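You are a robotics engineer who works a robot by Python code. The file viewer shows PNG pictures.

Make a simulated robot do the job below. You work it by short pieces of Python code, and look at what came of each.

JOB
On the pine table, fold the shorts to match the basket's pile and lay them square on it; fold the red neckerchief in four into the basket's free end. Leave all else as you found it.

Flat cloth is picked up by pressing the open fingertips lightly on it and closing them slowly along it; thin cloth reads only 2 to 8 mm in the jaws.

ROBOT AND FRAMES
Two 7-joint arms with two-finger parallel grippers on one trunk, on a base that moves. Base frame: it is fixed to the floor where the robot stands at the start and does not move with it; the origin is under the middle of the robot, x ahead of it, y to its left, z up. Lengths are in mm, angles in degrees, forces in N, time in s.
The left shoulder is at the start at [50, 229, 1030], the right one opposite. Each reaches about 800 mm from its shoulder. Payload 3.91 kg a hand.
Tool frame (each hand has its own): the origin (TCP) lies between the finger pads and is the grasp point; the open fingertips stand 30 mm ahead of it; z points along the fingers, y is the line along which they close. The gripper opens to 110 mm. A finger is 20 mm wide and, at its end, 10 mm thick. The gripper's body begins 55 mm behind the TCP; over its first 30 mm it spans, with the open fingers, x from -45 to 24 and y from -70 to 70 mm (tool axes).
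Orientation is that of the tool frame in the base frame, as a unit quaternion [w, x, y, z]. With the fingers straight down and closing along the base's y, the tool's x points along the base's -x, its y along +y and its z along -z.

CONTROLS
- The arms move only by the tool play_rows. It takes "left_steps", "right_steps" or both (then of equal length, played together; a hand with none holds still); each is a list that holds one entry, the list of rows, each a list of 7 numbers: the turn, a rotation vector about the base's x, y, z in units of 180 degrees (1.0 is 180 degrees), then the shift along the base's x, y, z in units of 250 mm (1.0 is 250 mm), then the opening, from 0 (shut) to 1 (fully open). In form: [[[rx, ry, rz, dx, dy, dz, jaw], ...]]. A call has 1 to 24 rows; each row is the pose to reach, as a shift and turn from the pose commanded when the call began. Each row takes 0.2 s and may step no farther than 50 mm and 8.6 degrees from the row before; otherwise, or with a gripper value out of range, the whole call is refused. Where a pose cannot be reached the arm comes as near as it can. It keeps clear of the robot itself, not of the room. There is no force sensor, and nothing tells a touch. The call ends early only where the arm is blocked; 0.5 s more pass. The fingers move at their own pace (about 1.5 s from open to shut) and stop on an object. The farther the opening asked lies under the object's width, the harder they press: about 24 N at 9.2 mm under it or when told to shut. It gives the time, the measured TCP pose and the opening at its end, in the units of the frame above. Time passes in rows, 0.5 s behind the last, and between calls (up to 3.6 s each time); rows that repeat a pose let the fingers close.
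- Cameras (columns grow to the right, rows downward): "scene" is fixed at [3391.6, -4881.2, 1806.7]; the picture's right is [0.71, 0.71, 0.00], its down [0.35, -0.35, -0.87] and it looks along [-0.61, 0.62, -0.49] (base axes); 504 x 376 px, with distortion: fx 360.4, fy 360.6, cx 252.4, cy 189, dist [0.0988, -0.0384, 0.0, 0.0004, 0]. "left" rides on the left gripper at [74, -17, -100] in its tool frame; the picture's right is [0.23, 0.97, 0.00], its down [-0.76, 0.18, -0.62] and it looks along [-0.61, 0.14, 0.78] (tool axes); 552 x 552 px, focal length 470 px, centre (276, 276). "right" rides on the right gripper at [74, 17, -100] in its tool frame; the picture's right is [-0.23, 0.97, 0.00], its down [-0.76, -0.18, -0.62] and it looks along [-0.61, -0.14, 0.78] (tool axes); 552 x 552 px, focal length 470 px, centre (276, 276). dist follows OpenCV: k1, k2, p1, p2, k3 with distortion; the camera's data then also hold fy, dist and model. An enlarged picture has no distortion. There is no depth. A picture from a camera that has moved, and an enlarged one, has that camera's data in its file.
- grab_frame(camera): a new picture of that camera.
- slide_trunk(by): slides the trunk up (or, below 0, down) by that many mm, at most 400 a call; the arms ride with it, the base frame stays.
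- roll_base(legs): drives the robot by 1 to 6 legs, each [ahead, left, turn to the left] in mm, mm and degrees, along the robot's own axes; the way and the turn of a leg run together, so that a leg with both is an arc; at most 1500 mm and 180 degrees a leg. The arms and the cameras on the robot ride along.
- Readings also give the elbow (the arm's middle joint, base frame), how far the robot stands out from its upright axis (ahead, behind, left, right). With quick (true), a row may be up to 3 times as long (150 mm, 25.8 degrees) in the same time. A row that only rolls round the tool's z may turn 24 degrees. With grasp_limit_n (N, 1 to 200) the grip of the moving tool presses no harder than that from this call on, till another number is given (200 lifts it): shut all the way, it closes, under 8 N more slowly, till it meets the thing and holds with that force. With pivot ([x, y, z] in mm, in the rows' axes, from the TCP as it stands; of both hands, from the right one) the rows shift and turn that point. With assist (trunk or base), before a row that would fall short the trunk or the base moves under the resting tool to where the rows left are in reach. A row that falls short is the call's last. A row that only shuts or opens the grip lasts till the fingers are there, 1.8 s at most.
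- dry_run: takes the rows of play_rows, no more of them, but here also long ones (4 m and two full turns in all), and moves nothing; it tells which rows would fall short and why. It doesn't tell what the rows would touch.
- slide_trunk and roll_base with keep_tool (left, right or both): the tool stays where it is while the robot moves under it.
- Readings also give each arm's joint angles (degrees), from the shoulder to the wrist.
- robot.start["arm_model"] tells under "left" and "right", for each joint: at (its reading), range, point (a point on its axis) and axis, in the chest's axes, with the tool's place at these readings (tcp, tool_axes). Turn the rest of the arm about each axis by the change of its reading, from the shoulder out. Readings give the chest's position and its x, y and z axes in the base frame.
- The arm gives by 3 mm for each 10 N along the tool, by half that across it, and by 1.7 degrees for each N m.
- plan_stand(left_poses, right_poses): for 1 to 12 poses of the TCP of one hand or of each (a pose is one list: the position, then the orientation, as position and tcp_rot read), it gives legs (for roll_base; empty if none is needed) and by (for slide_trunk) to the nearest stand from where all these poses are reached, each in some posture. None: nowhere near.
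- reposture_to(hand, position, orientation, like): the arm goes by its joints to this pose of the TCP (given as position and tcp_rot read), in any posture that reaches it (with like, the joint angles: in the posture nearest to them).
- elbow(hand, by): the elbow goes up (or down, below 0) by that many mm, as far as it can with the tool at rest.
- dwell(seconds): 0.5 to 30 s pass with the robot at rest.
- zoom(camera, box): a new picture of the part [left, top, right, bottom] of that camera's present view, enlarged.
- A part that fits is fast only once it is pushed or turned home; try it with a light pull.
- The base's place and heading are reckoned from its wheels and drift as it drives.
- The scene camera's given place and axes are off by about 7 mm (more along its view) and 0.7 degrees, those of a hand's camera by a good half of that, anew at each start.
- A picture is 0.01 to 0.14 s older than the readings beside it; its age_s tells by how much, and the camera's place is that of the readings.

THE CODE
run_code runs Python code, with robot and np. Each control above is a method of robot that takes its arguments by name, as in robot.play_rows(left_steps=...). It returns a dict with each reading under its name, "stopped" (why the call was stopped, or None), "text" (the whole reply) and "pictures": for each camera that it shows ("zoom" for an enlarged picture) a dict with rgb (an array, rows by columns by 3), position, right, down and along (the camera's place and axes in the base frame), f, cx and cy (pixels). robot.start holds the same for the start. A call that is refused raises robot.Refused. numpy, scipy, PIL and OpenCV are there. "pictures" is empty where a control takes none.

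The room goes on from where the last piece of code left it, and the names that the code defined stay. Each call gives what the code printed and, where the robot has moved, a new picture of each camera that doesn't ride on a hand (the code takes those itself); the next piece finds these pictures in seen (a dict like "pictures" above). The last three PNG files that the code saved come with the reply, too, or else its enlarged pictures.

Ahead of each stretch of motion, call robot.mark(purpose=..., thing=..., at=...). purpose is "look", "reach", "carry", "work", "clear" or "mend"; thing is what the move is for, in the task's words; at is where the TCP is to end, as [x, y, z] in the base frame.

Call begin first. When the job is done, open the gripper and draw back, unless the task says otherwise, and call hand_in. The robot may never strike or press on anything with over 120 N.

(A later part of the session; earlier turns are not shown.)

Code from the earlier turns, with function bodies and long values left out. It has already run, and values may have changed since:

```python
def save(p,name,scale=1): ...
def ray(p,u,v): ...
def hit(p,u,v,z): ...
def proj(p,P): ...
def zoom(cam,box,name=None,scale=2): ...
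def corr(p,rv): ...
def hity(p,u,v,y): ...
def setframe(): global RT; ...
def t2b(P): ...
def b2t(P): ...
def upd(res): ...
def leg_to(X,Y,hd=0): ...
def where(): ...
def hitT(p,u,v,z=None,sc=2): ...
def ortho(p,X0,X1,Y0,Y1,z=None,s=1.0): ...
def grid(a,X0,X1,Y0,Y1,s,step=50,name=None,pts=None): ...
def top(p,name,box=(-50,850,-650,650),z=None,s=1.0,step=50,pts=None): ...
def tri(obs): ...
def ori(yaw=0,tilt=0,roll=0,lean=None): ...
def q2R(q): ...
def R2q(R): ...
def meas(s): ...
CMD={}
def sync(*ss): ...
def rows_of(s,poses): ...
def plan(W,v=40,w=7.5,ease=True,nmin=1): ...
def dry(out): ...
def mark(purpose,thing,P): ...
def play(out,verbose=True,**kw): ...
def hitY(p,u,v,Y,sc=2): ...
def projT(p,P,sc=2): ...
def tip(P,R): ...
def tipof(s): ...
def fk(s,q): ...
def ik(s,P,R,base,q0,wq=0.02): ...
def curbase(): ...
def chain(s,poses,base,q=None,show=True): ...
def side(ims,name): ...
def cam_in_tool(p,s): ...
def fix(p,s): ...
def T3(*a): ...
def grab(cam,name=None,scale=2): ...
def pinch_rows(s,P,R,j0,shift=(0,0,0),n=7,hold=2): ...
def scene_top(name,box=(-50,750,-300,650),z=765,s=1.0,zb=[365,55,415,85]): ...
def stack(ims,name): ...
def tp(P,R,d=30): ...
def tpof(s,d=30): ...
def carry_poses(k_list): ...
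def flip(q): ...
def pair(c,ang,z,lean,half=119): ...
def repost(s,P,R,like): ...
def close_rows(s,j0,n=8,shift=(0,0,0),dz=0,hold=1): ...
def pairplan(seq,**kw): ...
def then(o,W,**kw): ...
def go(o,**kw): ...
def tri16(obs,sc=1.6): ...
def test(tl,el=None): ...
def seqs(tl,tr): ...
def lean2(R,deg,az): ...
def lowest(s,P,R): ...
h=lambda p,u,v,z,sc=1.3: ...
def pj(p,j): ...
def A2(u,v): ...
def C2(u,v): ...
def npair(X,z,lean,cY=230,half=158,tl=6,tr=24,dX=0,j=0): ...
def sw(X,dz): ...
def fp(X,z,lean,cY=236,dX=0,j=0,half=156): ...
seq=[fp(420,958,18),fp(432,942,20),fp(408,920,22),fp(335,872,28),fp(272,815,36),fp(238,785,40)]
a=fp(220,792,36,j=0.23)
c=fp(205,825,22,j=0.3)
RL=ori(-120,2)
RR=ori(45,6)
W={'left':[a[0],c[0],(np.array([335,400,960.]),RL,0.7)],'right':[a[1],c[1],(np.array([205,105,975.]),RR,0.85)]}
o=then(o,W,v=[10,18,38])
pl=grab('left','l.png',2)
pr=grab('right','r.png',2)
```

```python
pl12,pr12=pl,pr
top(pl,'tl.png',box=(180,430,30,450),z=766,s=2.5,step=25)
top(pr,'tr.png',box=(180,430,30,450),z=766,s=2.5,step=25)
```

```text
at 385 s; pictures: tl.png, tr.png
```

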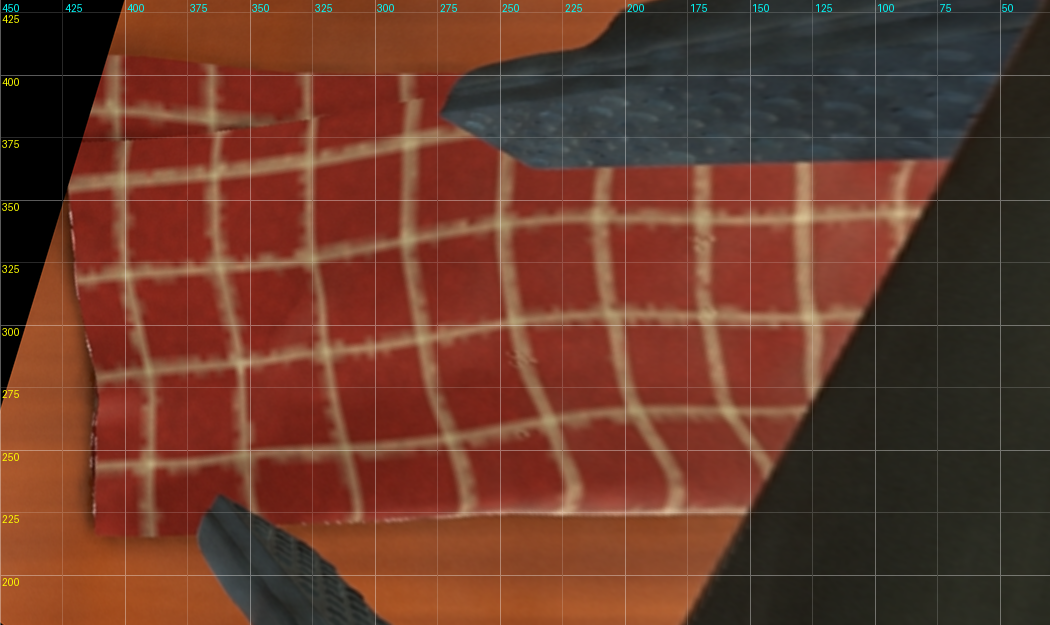

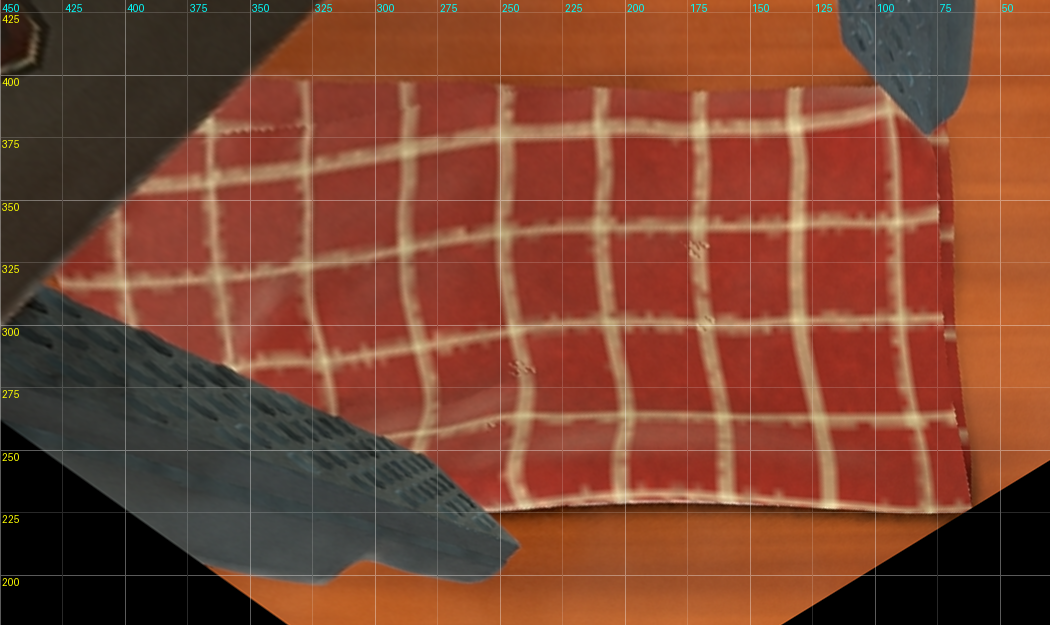

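```python
RL=ori(-180,0); jj=28/110
seq=[(tp((336,384,800),RL),RL,jj),(tp((336,384,770),RL),RL,jj),(tp((336,384,761.2),RL),RL,jj)]
mark('work','red neckerchief',tp((366,384,761.2),RL))
o=plan({'left':seq},v=[36,16,6])
o=then(o,{'left':[(tp((366,385,761.2),RL),RL,jj)]},v=8)
r=go(o)
pl=grab('left','l.png',2)
z=zoom('scene',[385,55,425,82],'z.png',2)
```

```text
18 rows; every row is in reach
left [365.9 384.1 792.4] err [-0.1 -0.9  1.2] rot 0.3 w 27.5 j [79.9, 25.1, -93.4, 73.9, 83.1, -80.3, -130.5] elb [ 159.4  595.4 1036. ]
at 389 s; pictures: scene, l.png, z.png
```

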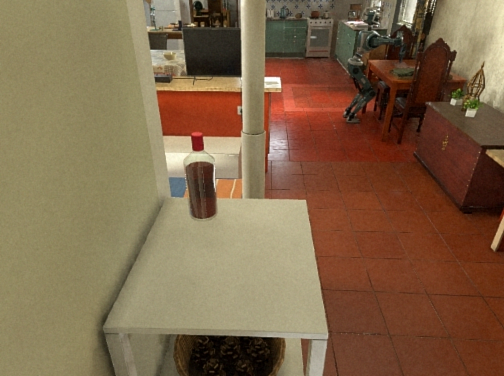

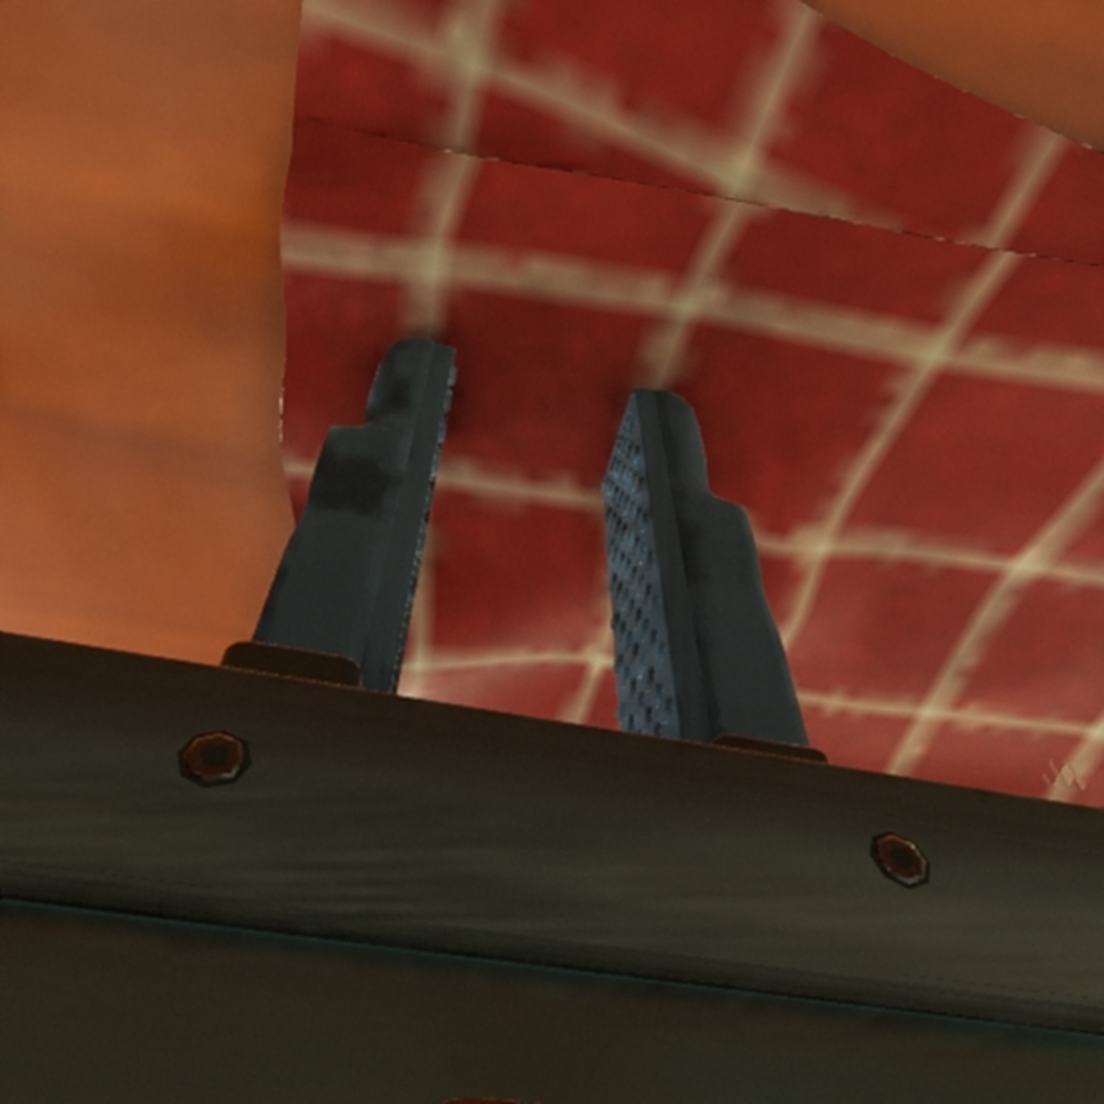

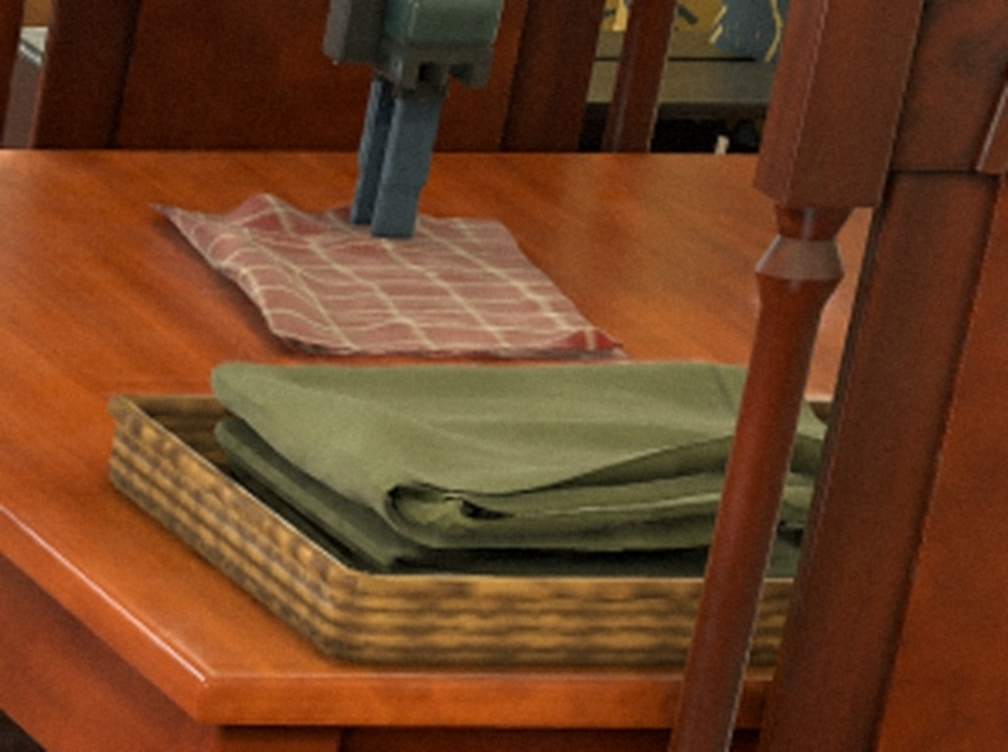

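```python
RL=ori(-180,15); RR=ori(0,15); jj=64/110
W={'left':[(tp((368,384,785),ori(-180,2)),ori(-180,2),0.3),(tip((398,252,835),RL),RL,jj)],'right':[(np.array([208,120,960.]),ori(38,7),0.8),(tip((236,243,835),RR),RR,jj)]}
b=curbase()
for s in W: chain(s,W[s],b)
mark('reach','red neckerchief',tip((398,252,762),RL))
o=plan(W,v=[18,32]); r=go(o)
pl=grab('left','l.png',2); pr=grab('right','r.png',2)
```

```text
left [369. 384. 815.] q [  82.   25.  -92.   73.   86.  -84. -132.] err 0.0 0.0 elb [ 163.7  593.4 1045.7]
left [396.1 252.  866.6] q [  86.  -18.  -87.    8.   92. -100. -154.] err 2.4 0.3 elb [ 164.3  366.8 1068.6]
right [208. 120. 960.] q [ 94.  45. -82. 122.  94. -92.  40.] err 0.0 0.0 elb [ 108.1 -180.7 1107.6]
right [237.9 243.  866.6] q [ 83.  19. -90. 110.  68. -90.  91.] err 0.0 0.0 elb [ 173.3  -57.3 1052.1]
8 rows; left hand would fall short: row 8 (row 8: the arm is stretched; short by 6.0 mm and 0.0 degrees; no clear posture reaches the last pose from here; it does with the base 100.0 mm ahead and 0.0 to the left; it does with the tool turned by [21.0, -22.0, 0.0] degrees about the base axes; with assist the robot looks for a place from which the rows are in reach)
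Traceback (most recent call last):
  File "code141", line 6, in <module>
    o=plan(W,v=[18,32]); r=go(o)
                           ~~^^^
  File "code58", line 4, in go
    if 'every row' not in d['text']: raise SystemExit('not in reach')
                                     ^^^^^^^^^^^^^^^^^^^^^^^^^^^^^^^^
SystemExit: not in reach
at 389 s; pictures: scene
```

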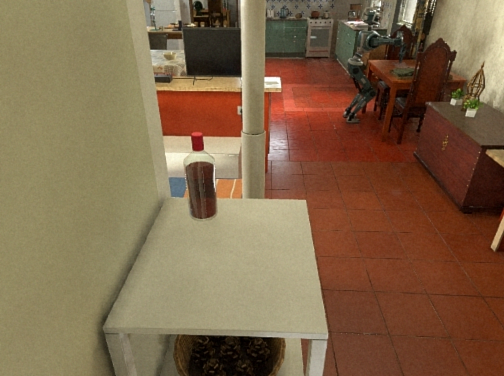

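```python
b=curbase()
for tl in (3,6,9):
    RL=ori(-180,tl); RR=ori(0,26-tl)
    W={'left':[(tp((368,384,785),ori(-180,1)),ori(-180,1),0.3),(tip((396,252,830),RL),RL,jj),(tip((398,250,761),RL),RL,jj)],'right':[(np.array([208,120,960.]),ori(38,7),0.8),(tip((236,243,830),RR),RR,jj),(tip((232,243,761),RR),RR,jj)]}
    for s in W: chain(s,W[s][1:],b)
    d=dry(plan(W,v=[18,32,20]))
```

```text
left [392.3 252.  860.2] q [  86.   -0.  -90.   47.   89.  -89. -132.] err 0.0 0.0 elb [ 185.5  460.  1064.5]
left [394.3 250.  791.2] q [  79.   -3.  -92.   40.   86.  -83. -136.] err 0.0 0.0 elb [ 179.3  443.5 1029.8]
right [233.5 243.  861.5] q [ 79.  19. -89. 115.  56. -94.  95.] err 0.0 0.0 elb [ 169.8  -57.4 1030.2]
right [229.5 243.  792.5] q [ 73.  19. -96. 112.  47. -88.  96.] err 0.0 0.0 elb [161.2 -56.3 995.6]
12 rows; every row is in reach
left [389.2 252.  860.9] q [  85.   -2.  -89.   44.   90.  -92. -134.] err 0.0 0.0 elb [ 184.8  451.9 1063.7]
left [391.2 250.  791.9] q [  79.   -5.  -91.   36.   88.  -86. -138.] err 0.0 0.0 elb [ 177.7  433.5 1029.4]
right [235.1 243.  861.6] q [ 80.  19. -89. 113.  60. -93.  93.] err 0.0 0.0 elb [ 170.8  -57.6 1035.7]
right [231.1 243.  792.6] q [ 74.  19. -96. 110.  52. -87.  94.] err 0.0 0.0 elb [ 162.9  -56.2 1000.9]
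12 rows; every row is in reach
left [390.8 252.  861.2] q [  85.   -5.  -88.   36.   91.  -94. -138.] err 0.0 0.0 elb [ 182.7  435.5 1063.1]
left [392.8 250.  792.2] q [  79.  -10.  -90.   26.   89.  -88. -144.] err 0.0 0.0 elb [ 173.1  410.6 1029.5]
right [236.8 243.  861.6] q [ 81.  19. -89. 111.  64. -92.  92.] err 0.0 0.0 elb [ 171.7  -57.5 1040.8]
right [232.8 243.  792.6] q [ 75.  19. -95. 108.  56. -86.  93.] err 0.0 0.0 elb [ 164.5  -55.7 1005.9]
12 rows; every row is in reach
at 389 s; pictures: scene
```

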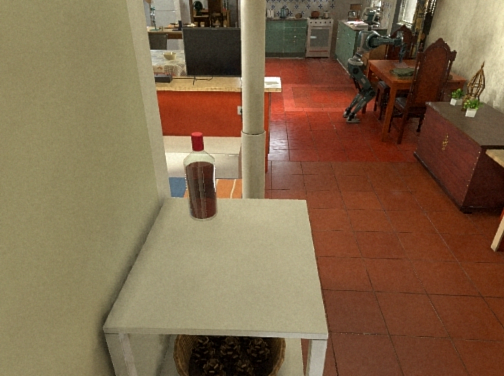

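```python
RL=ori(-180,5); RR=ori(0,13)
W={'left':[(tp((368,384,785),ori(-180,1)),ori(-180,1),0.3),(tip((398,252,830),RL),RL,jj)],'right':[(np.array([208,120,960.]),ori(38,7),0.8),(tip((232,243,830),RR),RR,jj)]}
o=plan(W,v=[18,32]); r=go(o)
pl=grab('left','l.png',2); pr=grab('right','r.png',2)
```

```text
8 rows; every row is in reach
left [391.2 251.2 860.3] err [-0.7 -0.8 -0.3] rot 0.2 w 63.8 j [86.2, -2.1, -89.9, 43.3, 90.9, -90.9, -134.8] elb [ 183.8  451.  1063.8]
right [234.4 244.5 860.4] err [-0.6  1.5 -1.1] rot 0.3 w 63.8 j [85.8, 18.4, -92.9, 108.7, 71.9, -87.6, 91.4] elb [ 174.9  -55.2 1061.8]
at 391 s; pictures: scene, l.png, r.png
```

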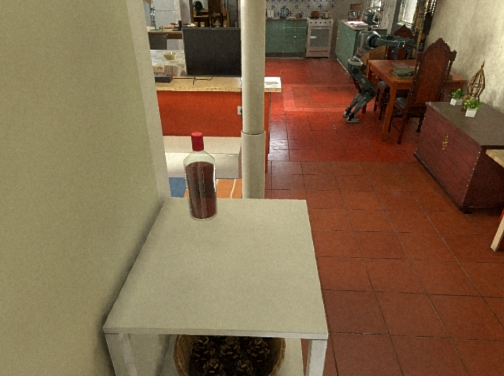

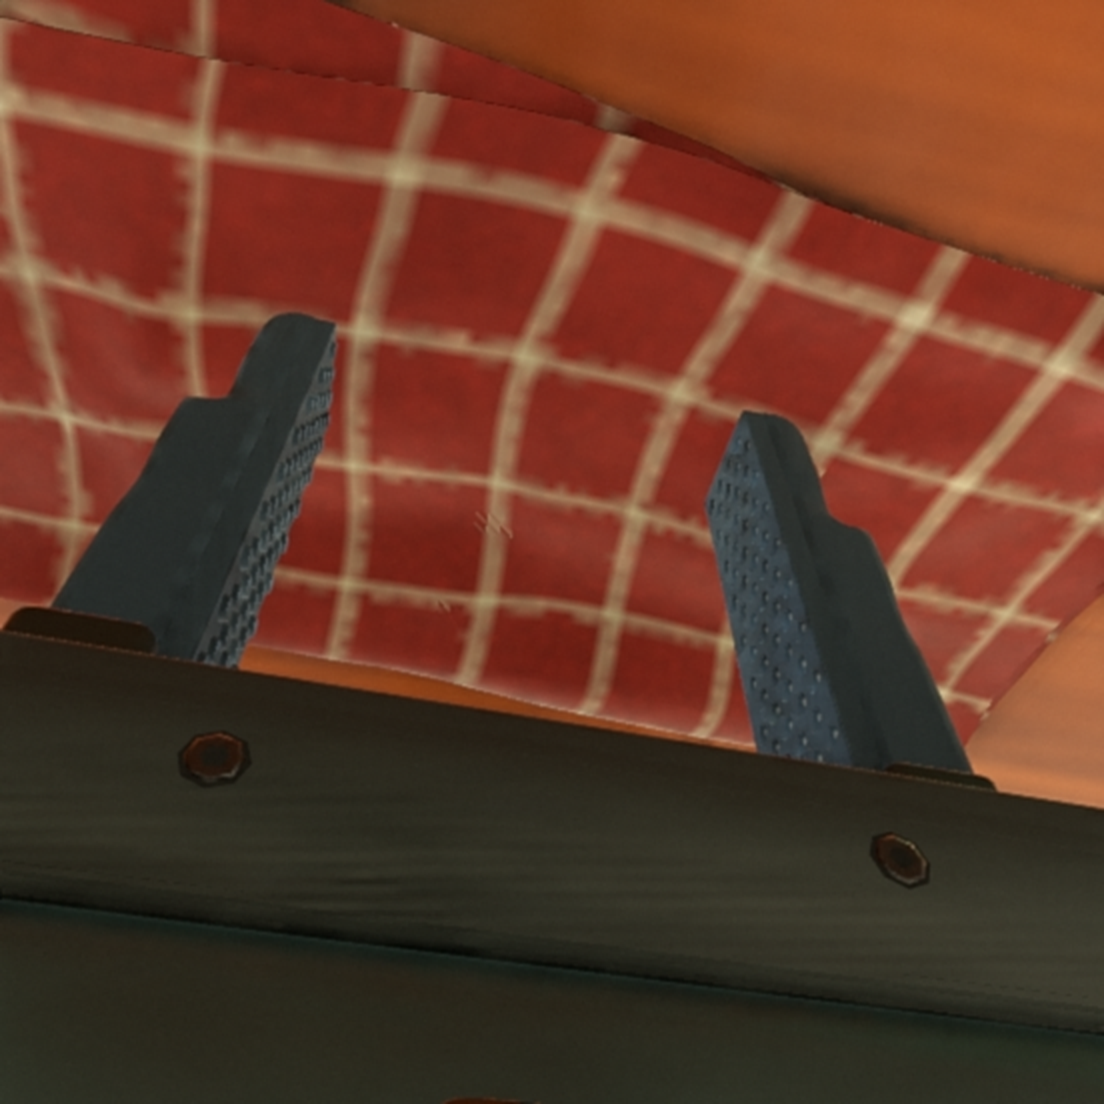

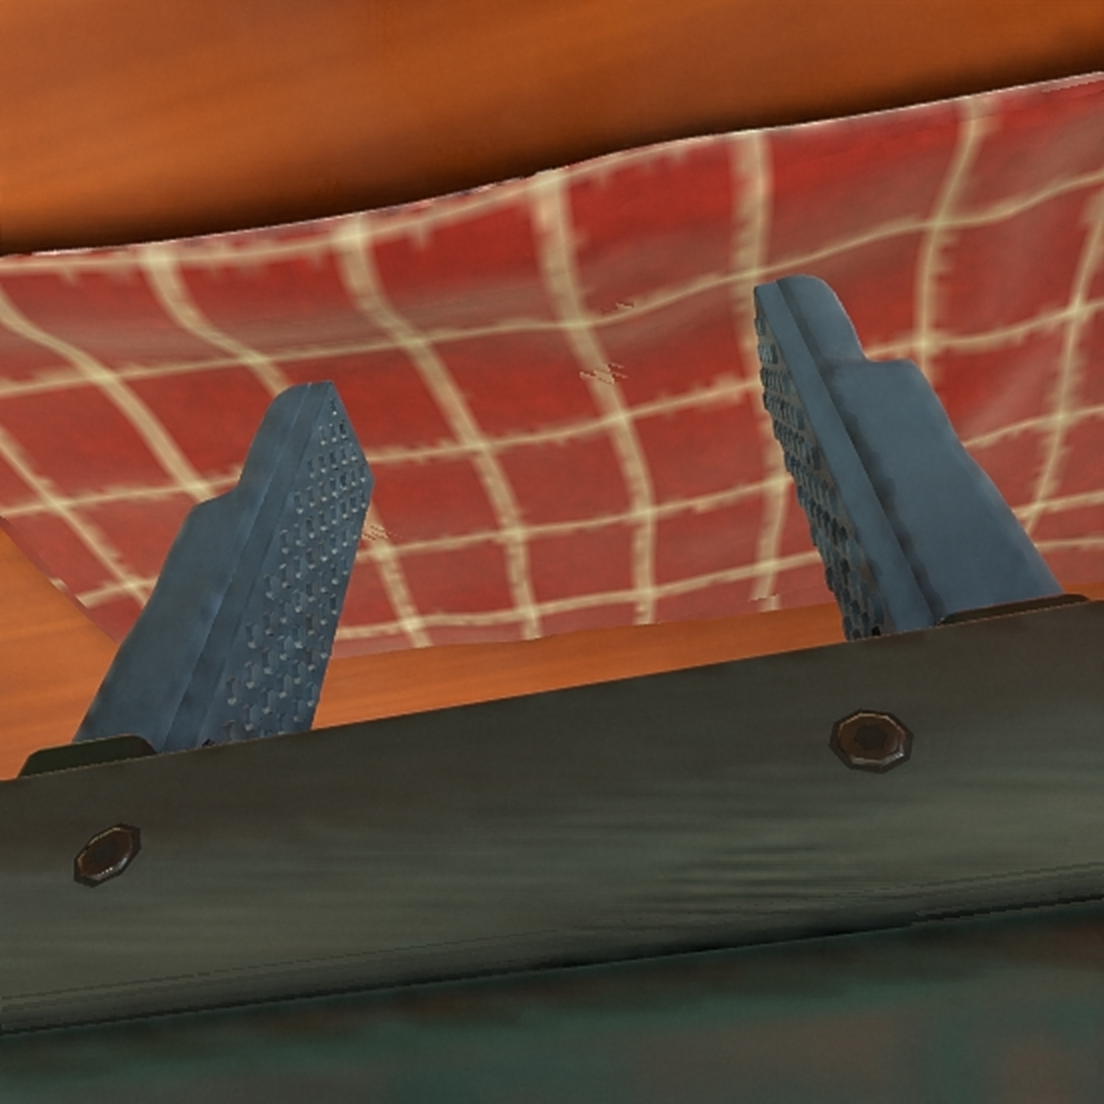

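```python
pl13,pr13=pl,pr
top(pl,'tl.png',box=(200,440,50,450),z=766,s=2.6,step=20)
top(pr,'tr.png',box=(200,440,50,450),z=766,s=2.6,step=20)
print(hitT(pl,628,137,765),hitT(pl,592,208,765),hitT(pl,523,357,765))
print(hitT(pr,548,175,775),hitT(pr,577,322,767),hitT(pr,620,415,766))
print(tri([(pr,548,180),(pl,467,682)]),tri([(pr,577,322),(pl,485,600)]),tri([(pr,646,582),(pl,592,208)]))
```

```text
[412.1 240.1 765. ] [396.5 243.4 765. ] [357.9 250.  765. ]
[238.3 247.8 775. ] [279.1 245.3 767. ] [311.  249.8 766. ]
(array([241.7, 245.3, 771. ]), [1.9, 1.9]) (array([277.7, 244.9, 768.8]), [0.6, 0.6]) (array([393.7, 243.8, 758.4]), [1.1, 1.1])
at 391 s; pictures: tl.png, tr.png
```

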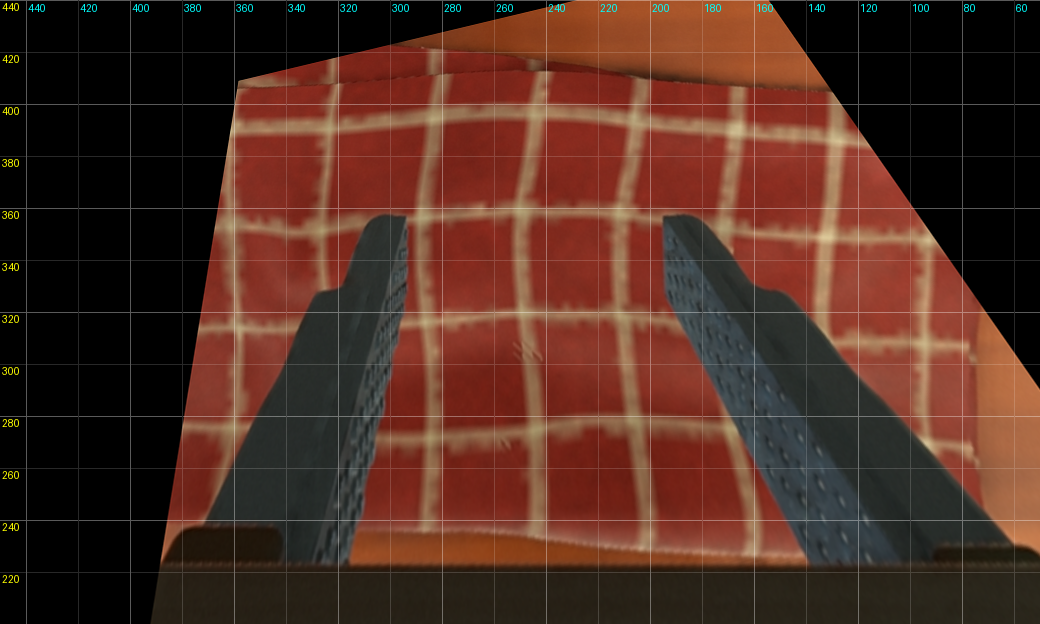

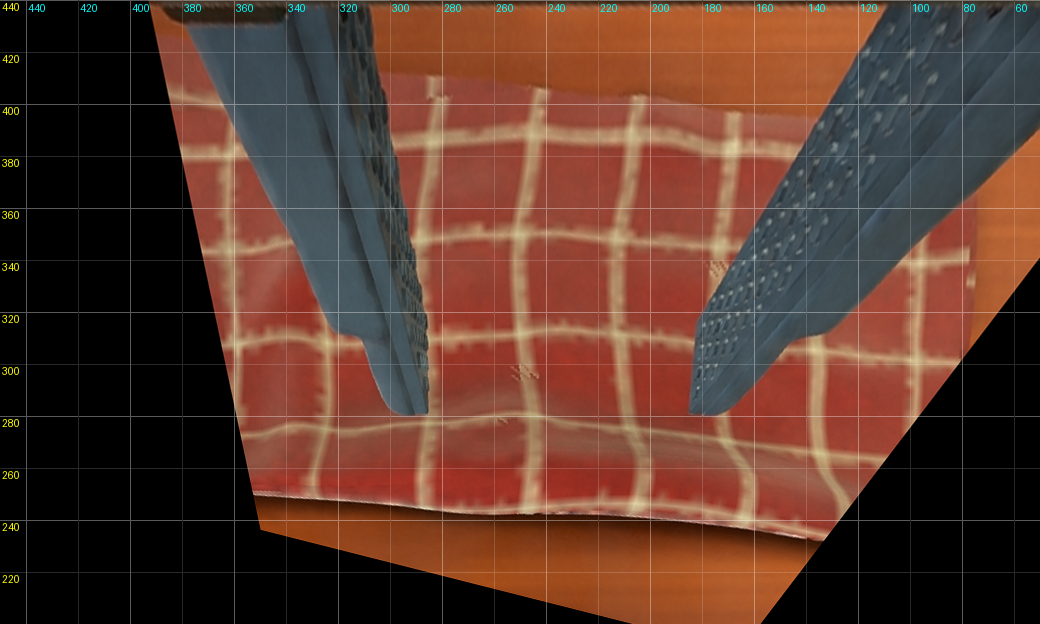

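```python
j0=62/110
PL=tip((406,245.5,760.3),RL); PR=tip((244,247.5,761.5),RR)
o=plan({'left':[(PL+[0,0,22],RL,j0),(PL,RL,j0)],'right':[(PR+[0,0,22],RR,j0),(PR,RR,j0)]},v=[22,7])
r=go(o)
pl=grab('left','l.png',2); pr=grab('right','r.png',2)
```

```text
7 rows; every row is in reach
left [400.1 245.  793.4] err [ 0.2 -0.5  2.5] rot 0.2 w 62.0 j [79.4, -8.7, -90.7, 29.5, 87.3, -85.2, -141.8] elb [ 174.   414.6 1029.1]
right [246.4 248.7 794.3] err [-0.6  1.2  1.3] rot 0.2 w 61.8 j [79.0, 16.8, -97.5, 102.7, 64.2, -81.7, 89.2] elb [ 172.1  -46.6 1025. ]
at 393 s; pictures: scene, l.png, r.png
```

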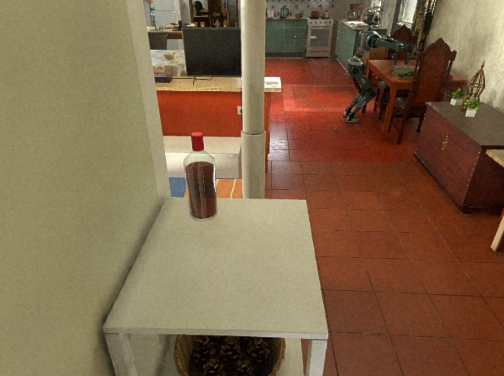

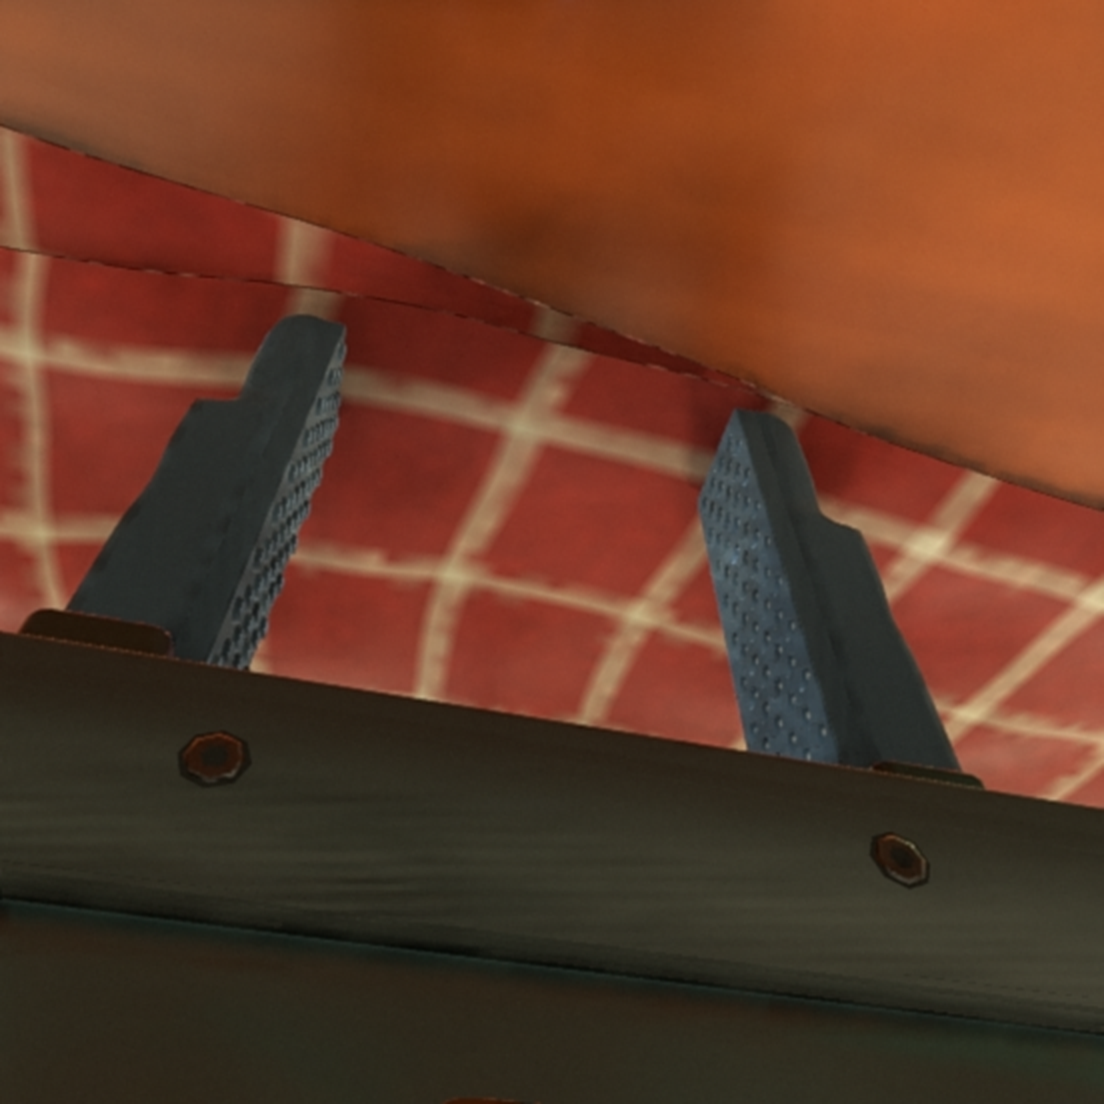

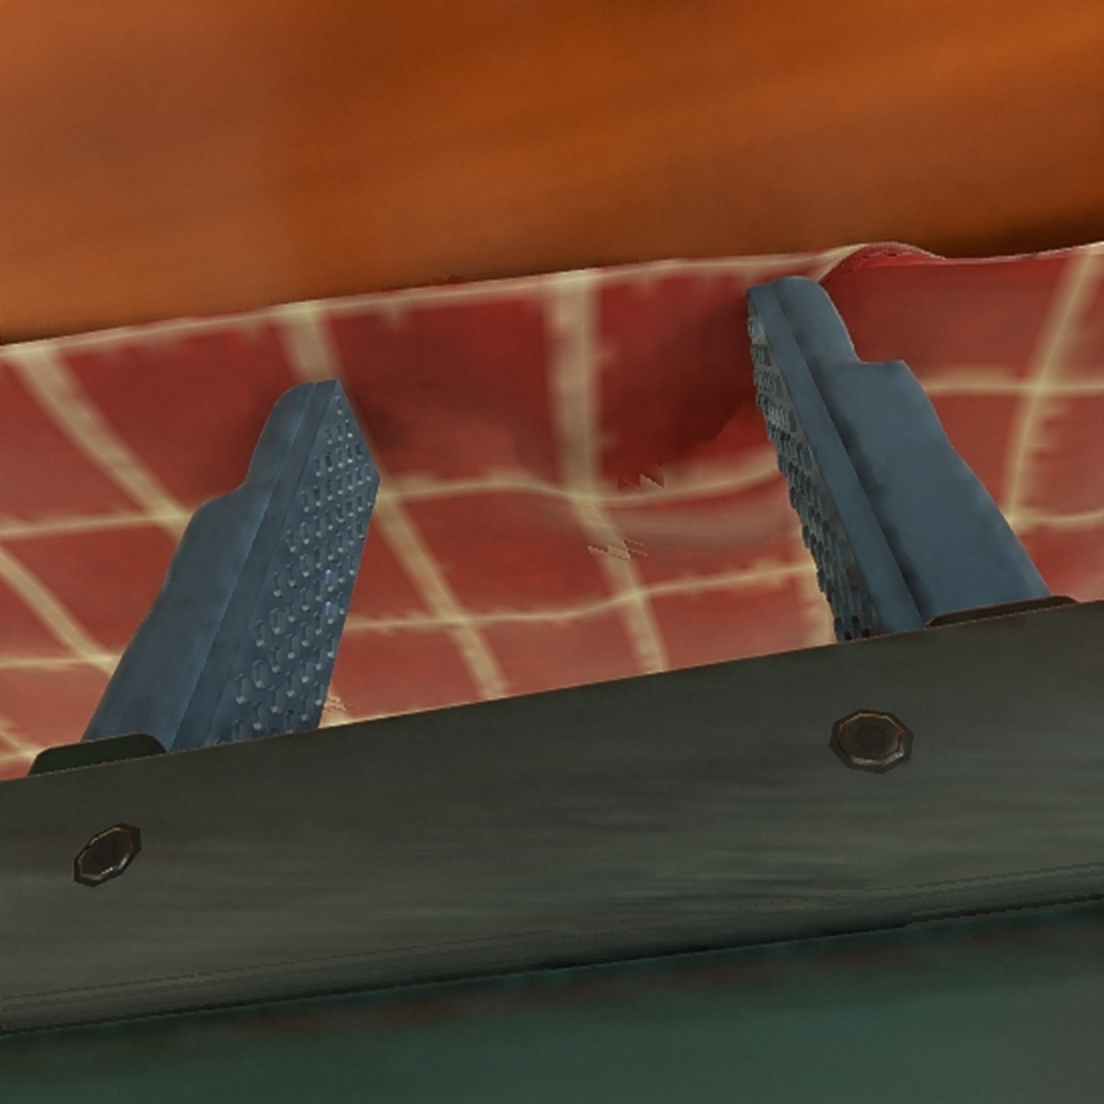

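```python
mark('work','red neckerchief',PL+[0,0,40])
o={}
for s,e in (('left',0.0),('right',-1.0)):
    P,R=CMD[s]; o[s]=[(P+[0,0,e-0.1*k],R,j0*(1-k/10)) for k in range(1,11)]+[(P+[0,0,e-0.5],R,0),(P+[0,0,e+0.3],R,0)]
o=then(o,{'left':[(PL+[-2,0,32],RL,0)],'right':[(PR+[-2,0,31],RR,0)]},v=14)
r=go(o)
pl=grab('left','l.png',2); pr=grab('right','r.png',2)
z=zoom('scene',[385,55,425,82],'z.png',2)
```

```text
16 rows; every row is in reach
left [398.7 245.  823.2] err [ 0.8 -0.5  0.3] rot 0.3 w 11.0 j [81.7, -6.5, -89.0, 34.3, 87.3, -88.1, -139.2] elb [ 178.6  426.6 1044.2]
right [244.8 247.9 824. ] err [-0.2  0.4  0. ] rot 0.3 w 7.5 j [81.4, 17.4, -95.4, 105.0, 66.7, -84.3, 90.1] elb [ 174.1  -50.2 1041. ]
at 399 s; pictures: scene, l.png, r.png, z.png
```

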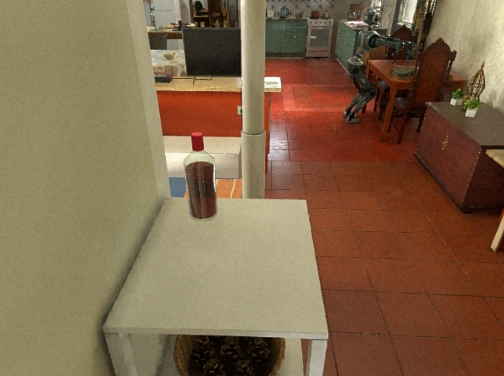

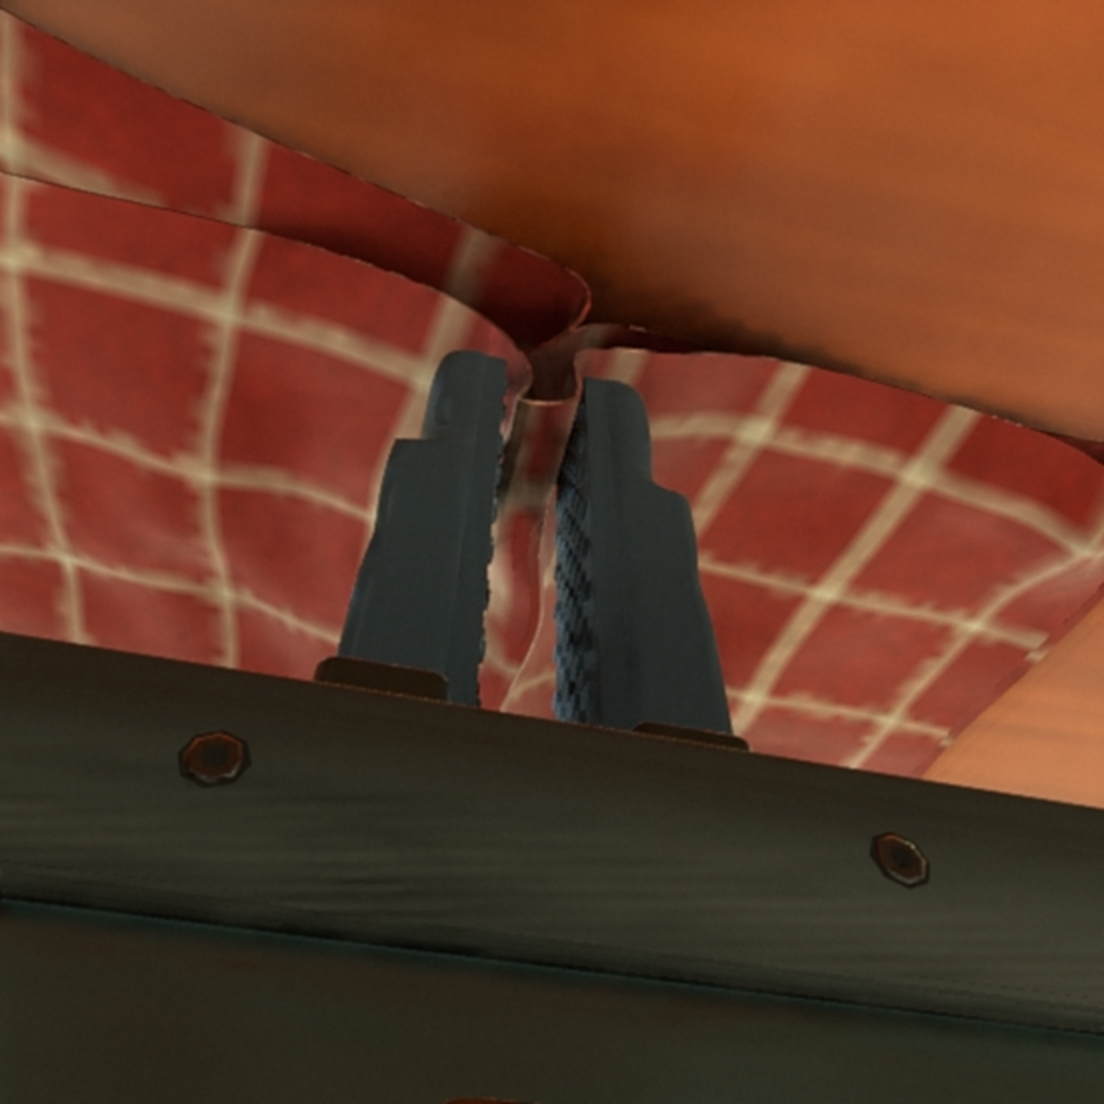

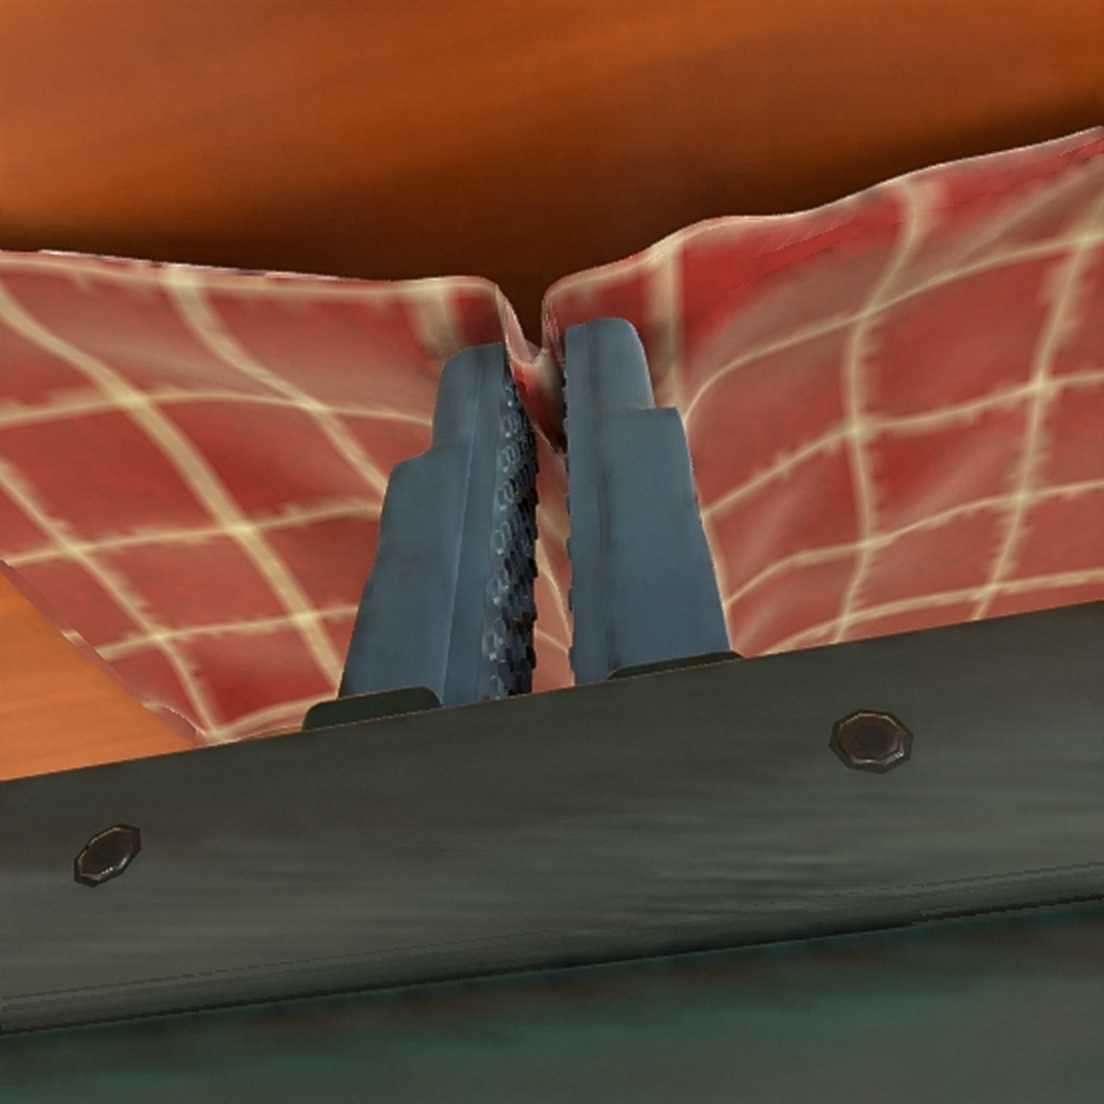

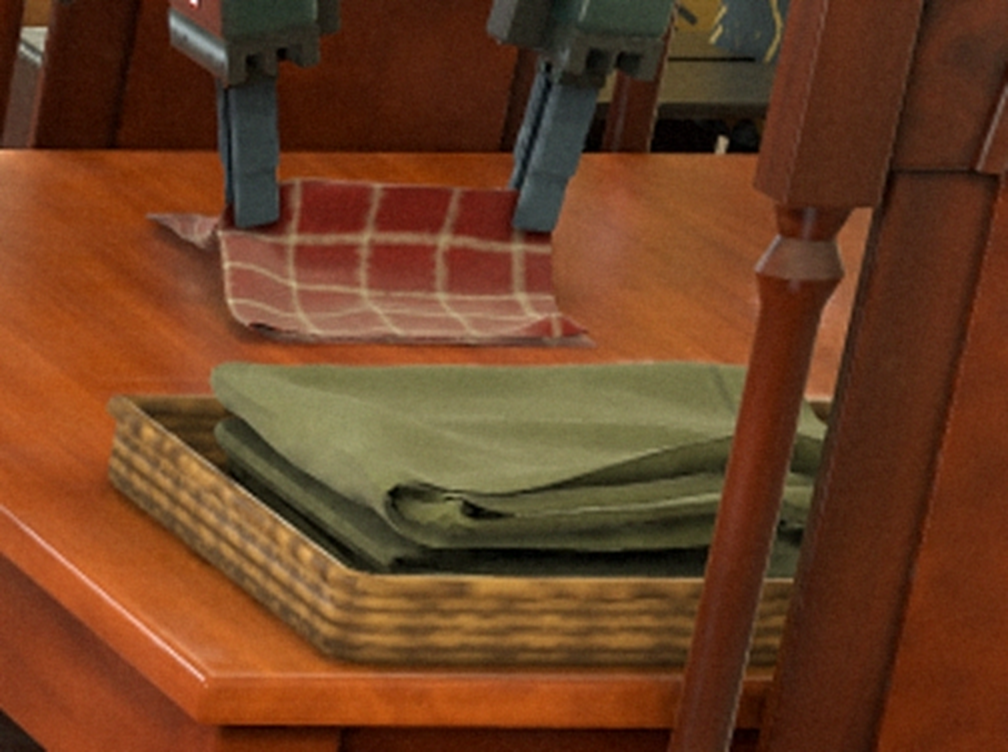

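```python
za=zoom('left',[225,125,325,225],'za.png',2); zb=zoom('right',[220,125,320,225],'zb.png',2)
```

```text
at 399 s; pictures: za.png, zb.png
```

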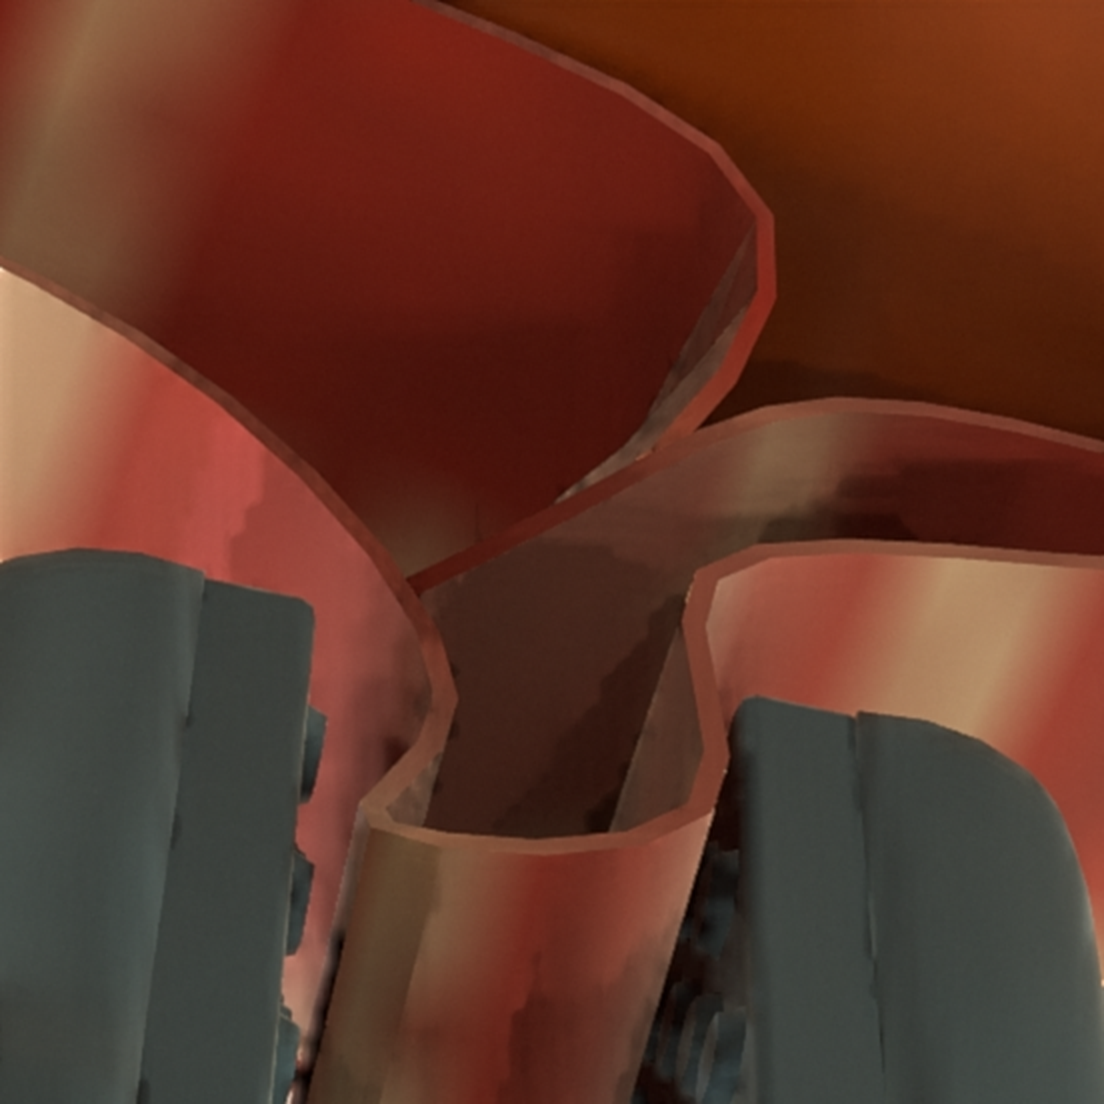

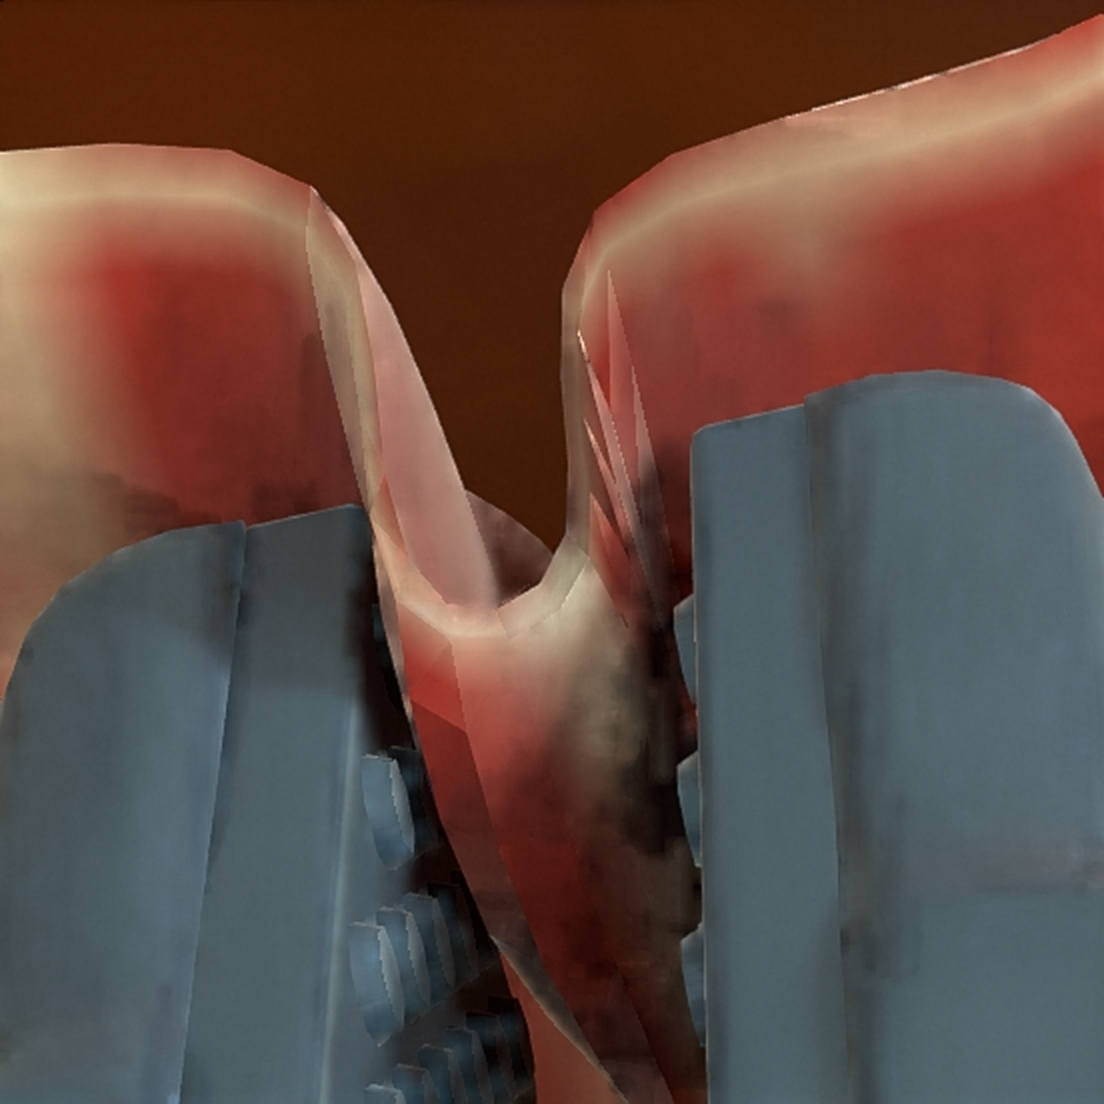

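```python
mark('mend','red neckerchief',PL)
o=plan({'left':[(PL+[-1,0,7],RL,0)],'right':[(PR+[-1,0,6],RR,0)]},v=7)
r=go(o)
pl=grab('left','l.png',2); za=zoom('left',[200,110,360,270],'za.png',2)
z=zoom('scene',[385,55,425,82],'z.png',2)
```

```text
5 rows; every row is in reach
left [398.9 244.9 797.7] err [-0.  -0.6 -0.2] rot 0.3 w 11.0 j [79.2, -7.7, -89.4, 31.9, 85.8, -85.6, -140.5] elb [ 174.3  420.9 1031.1]
right [245.6 248.7 798.8] err [-0.4  1.2 -0.2] rot 0.3 w 7.5 j [78.9, 16.9, -97.1, 103.3, 63.8, -82.2, 89.9] elb [ 172.1  -47.8 1027. ]
at 400 s; pictures: scene, l.png, za.png, z.png
```

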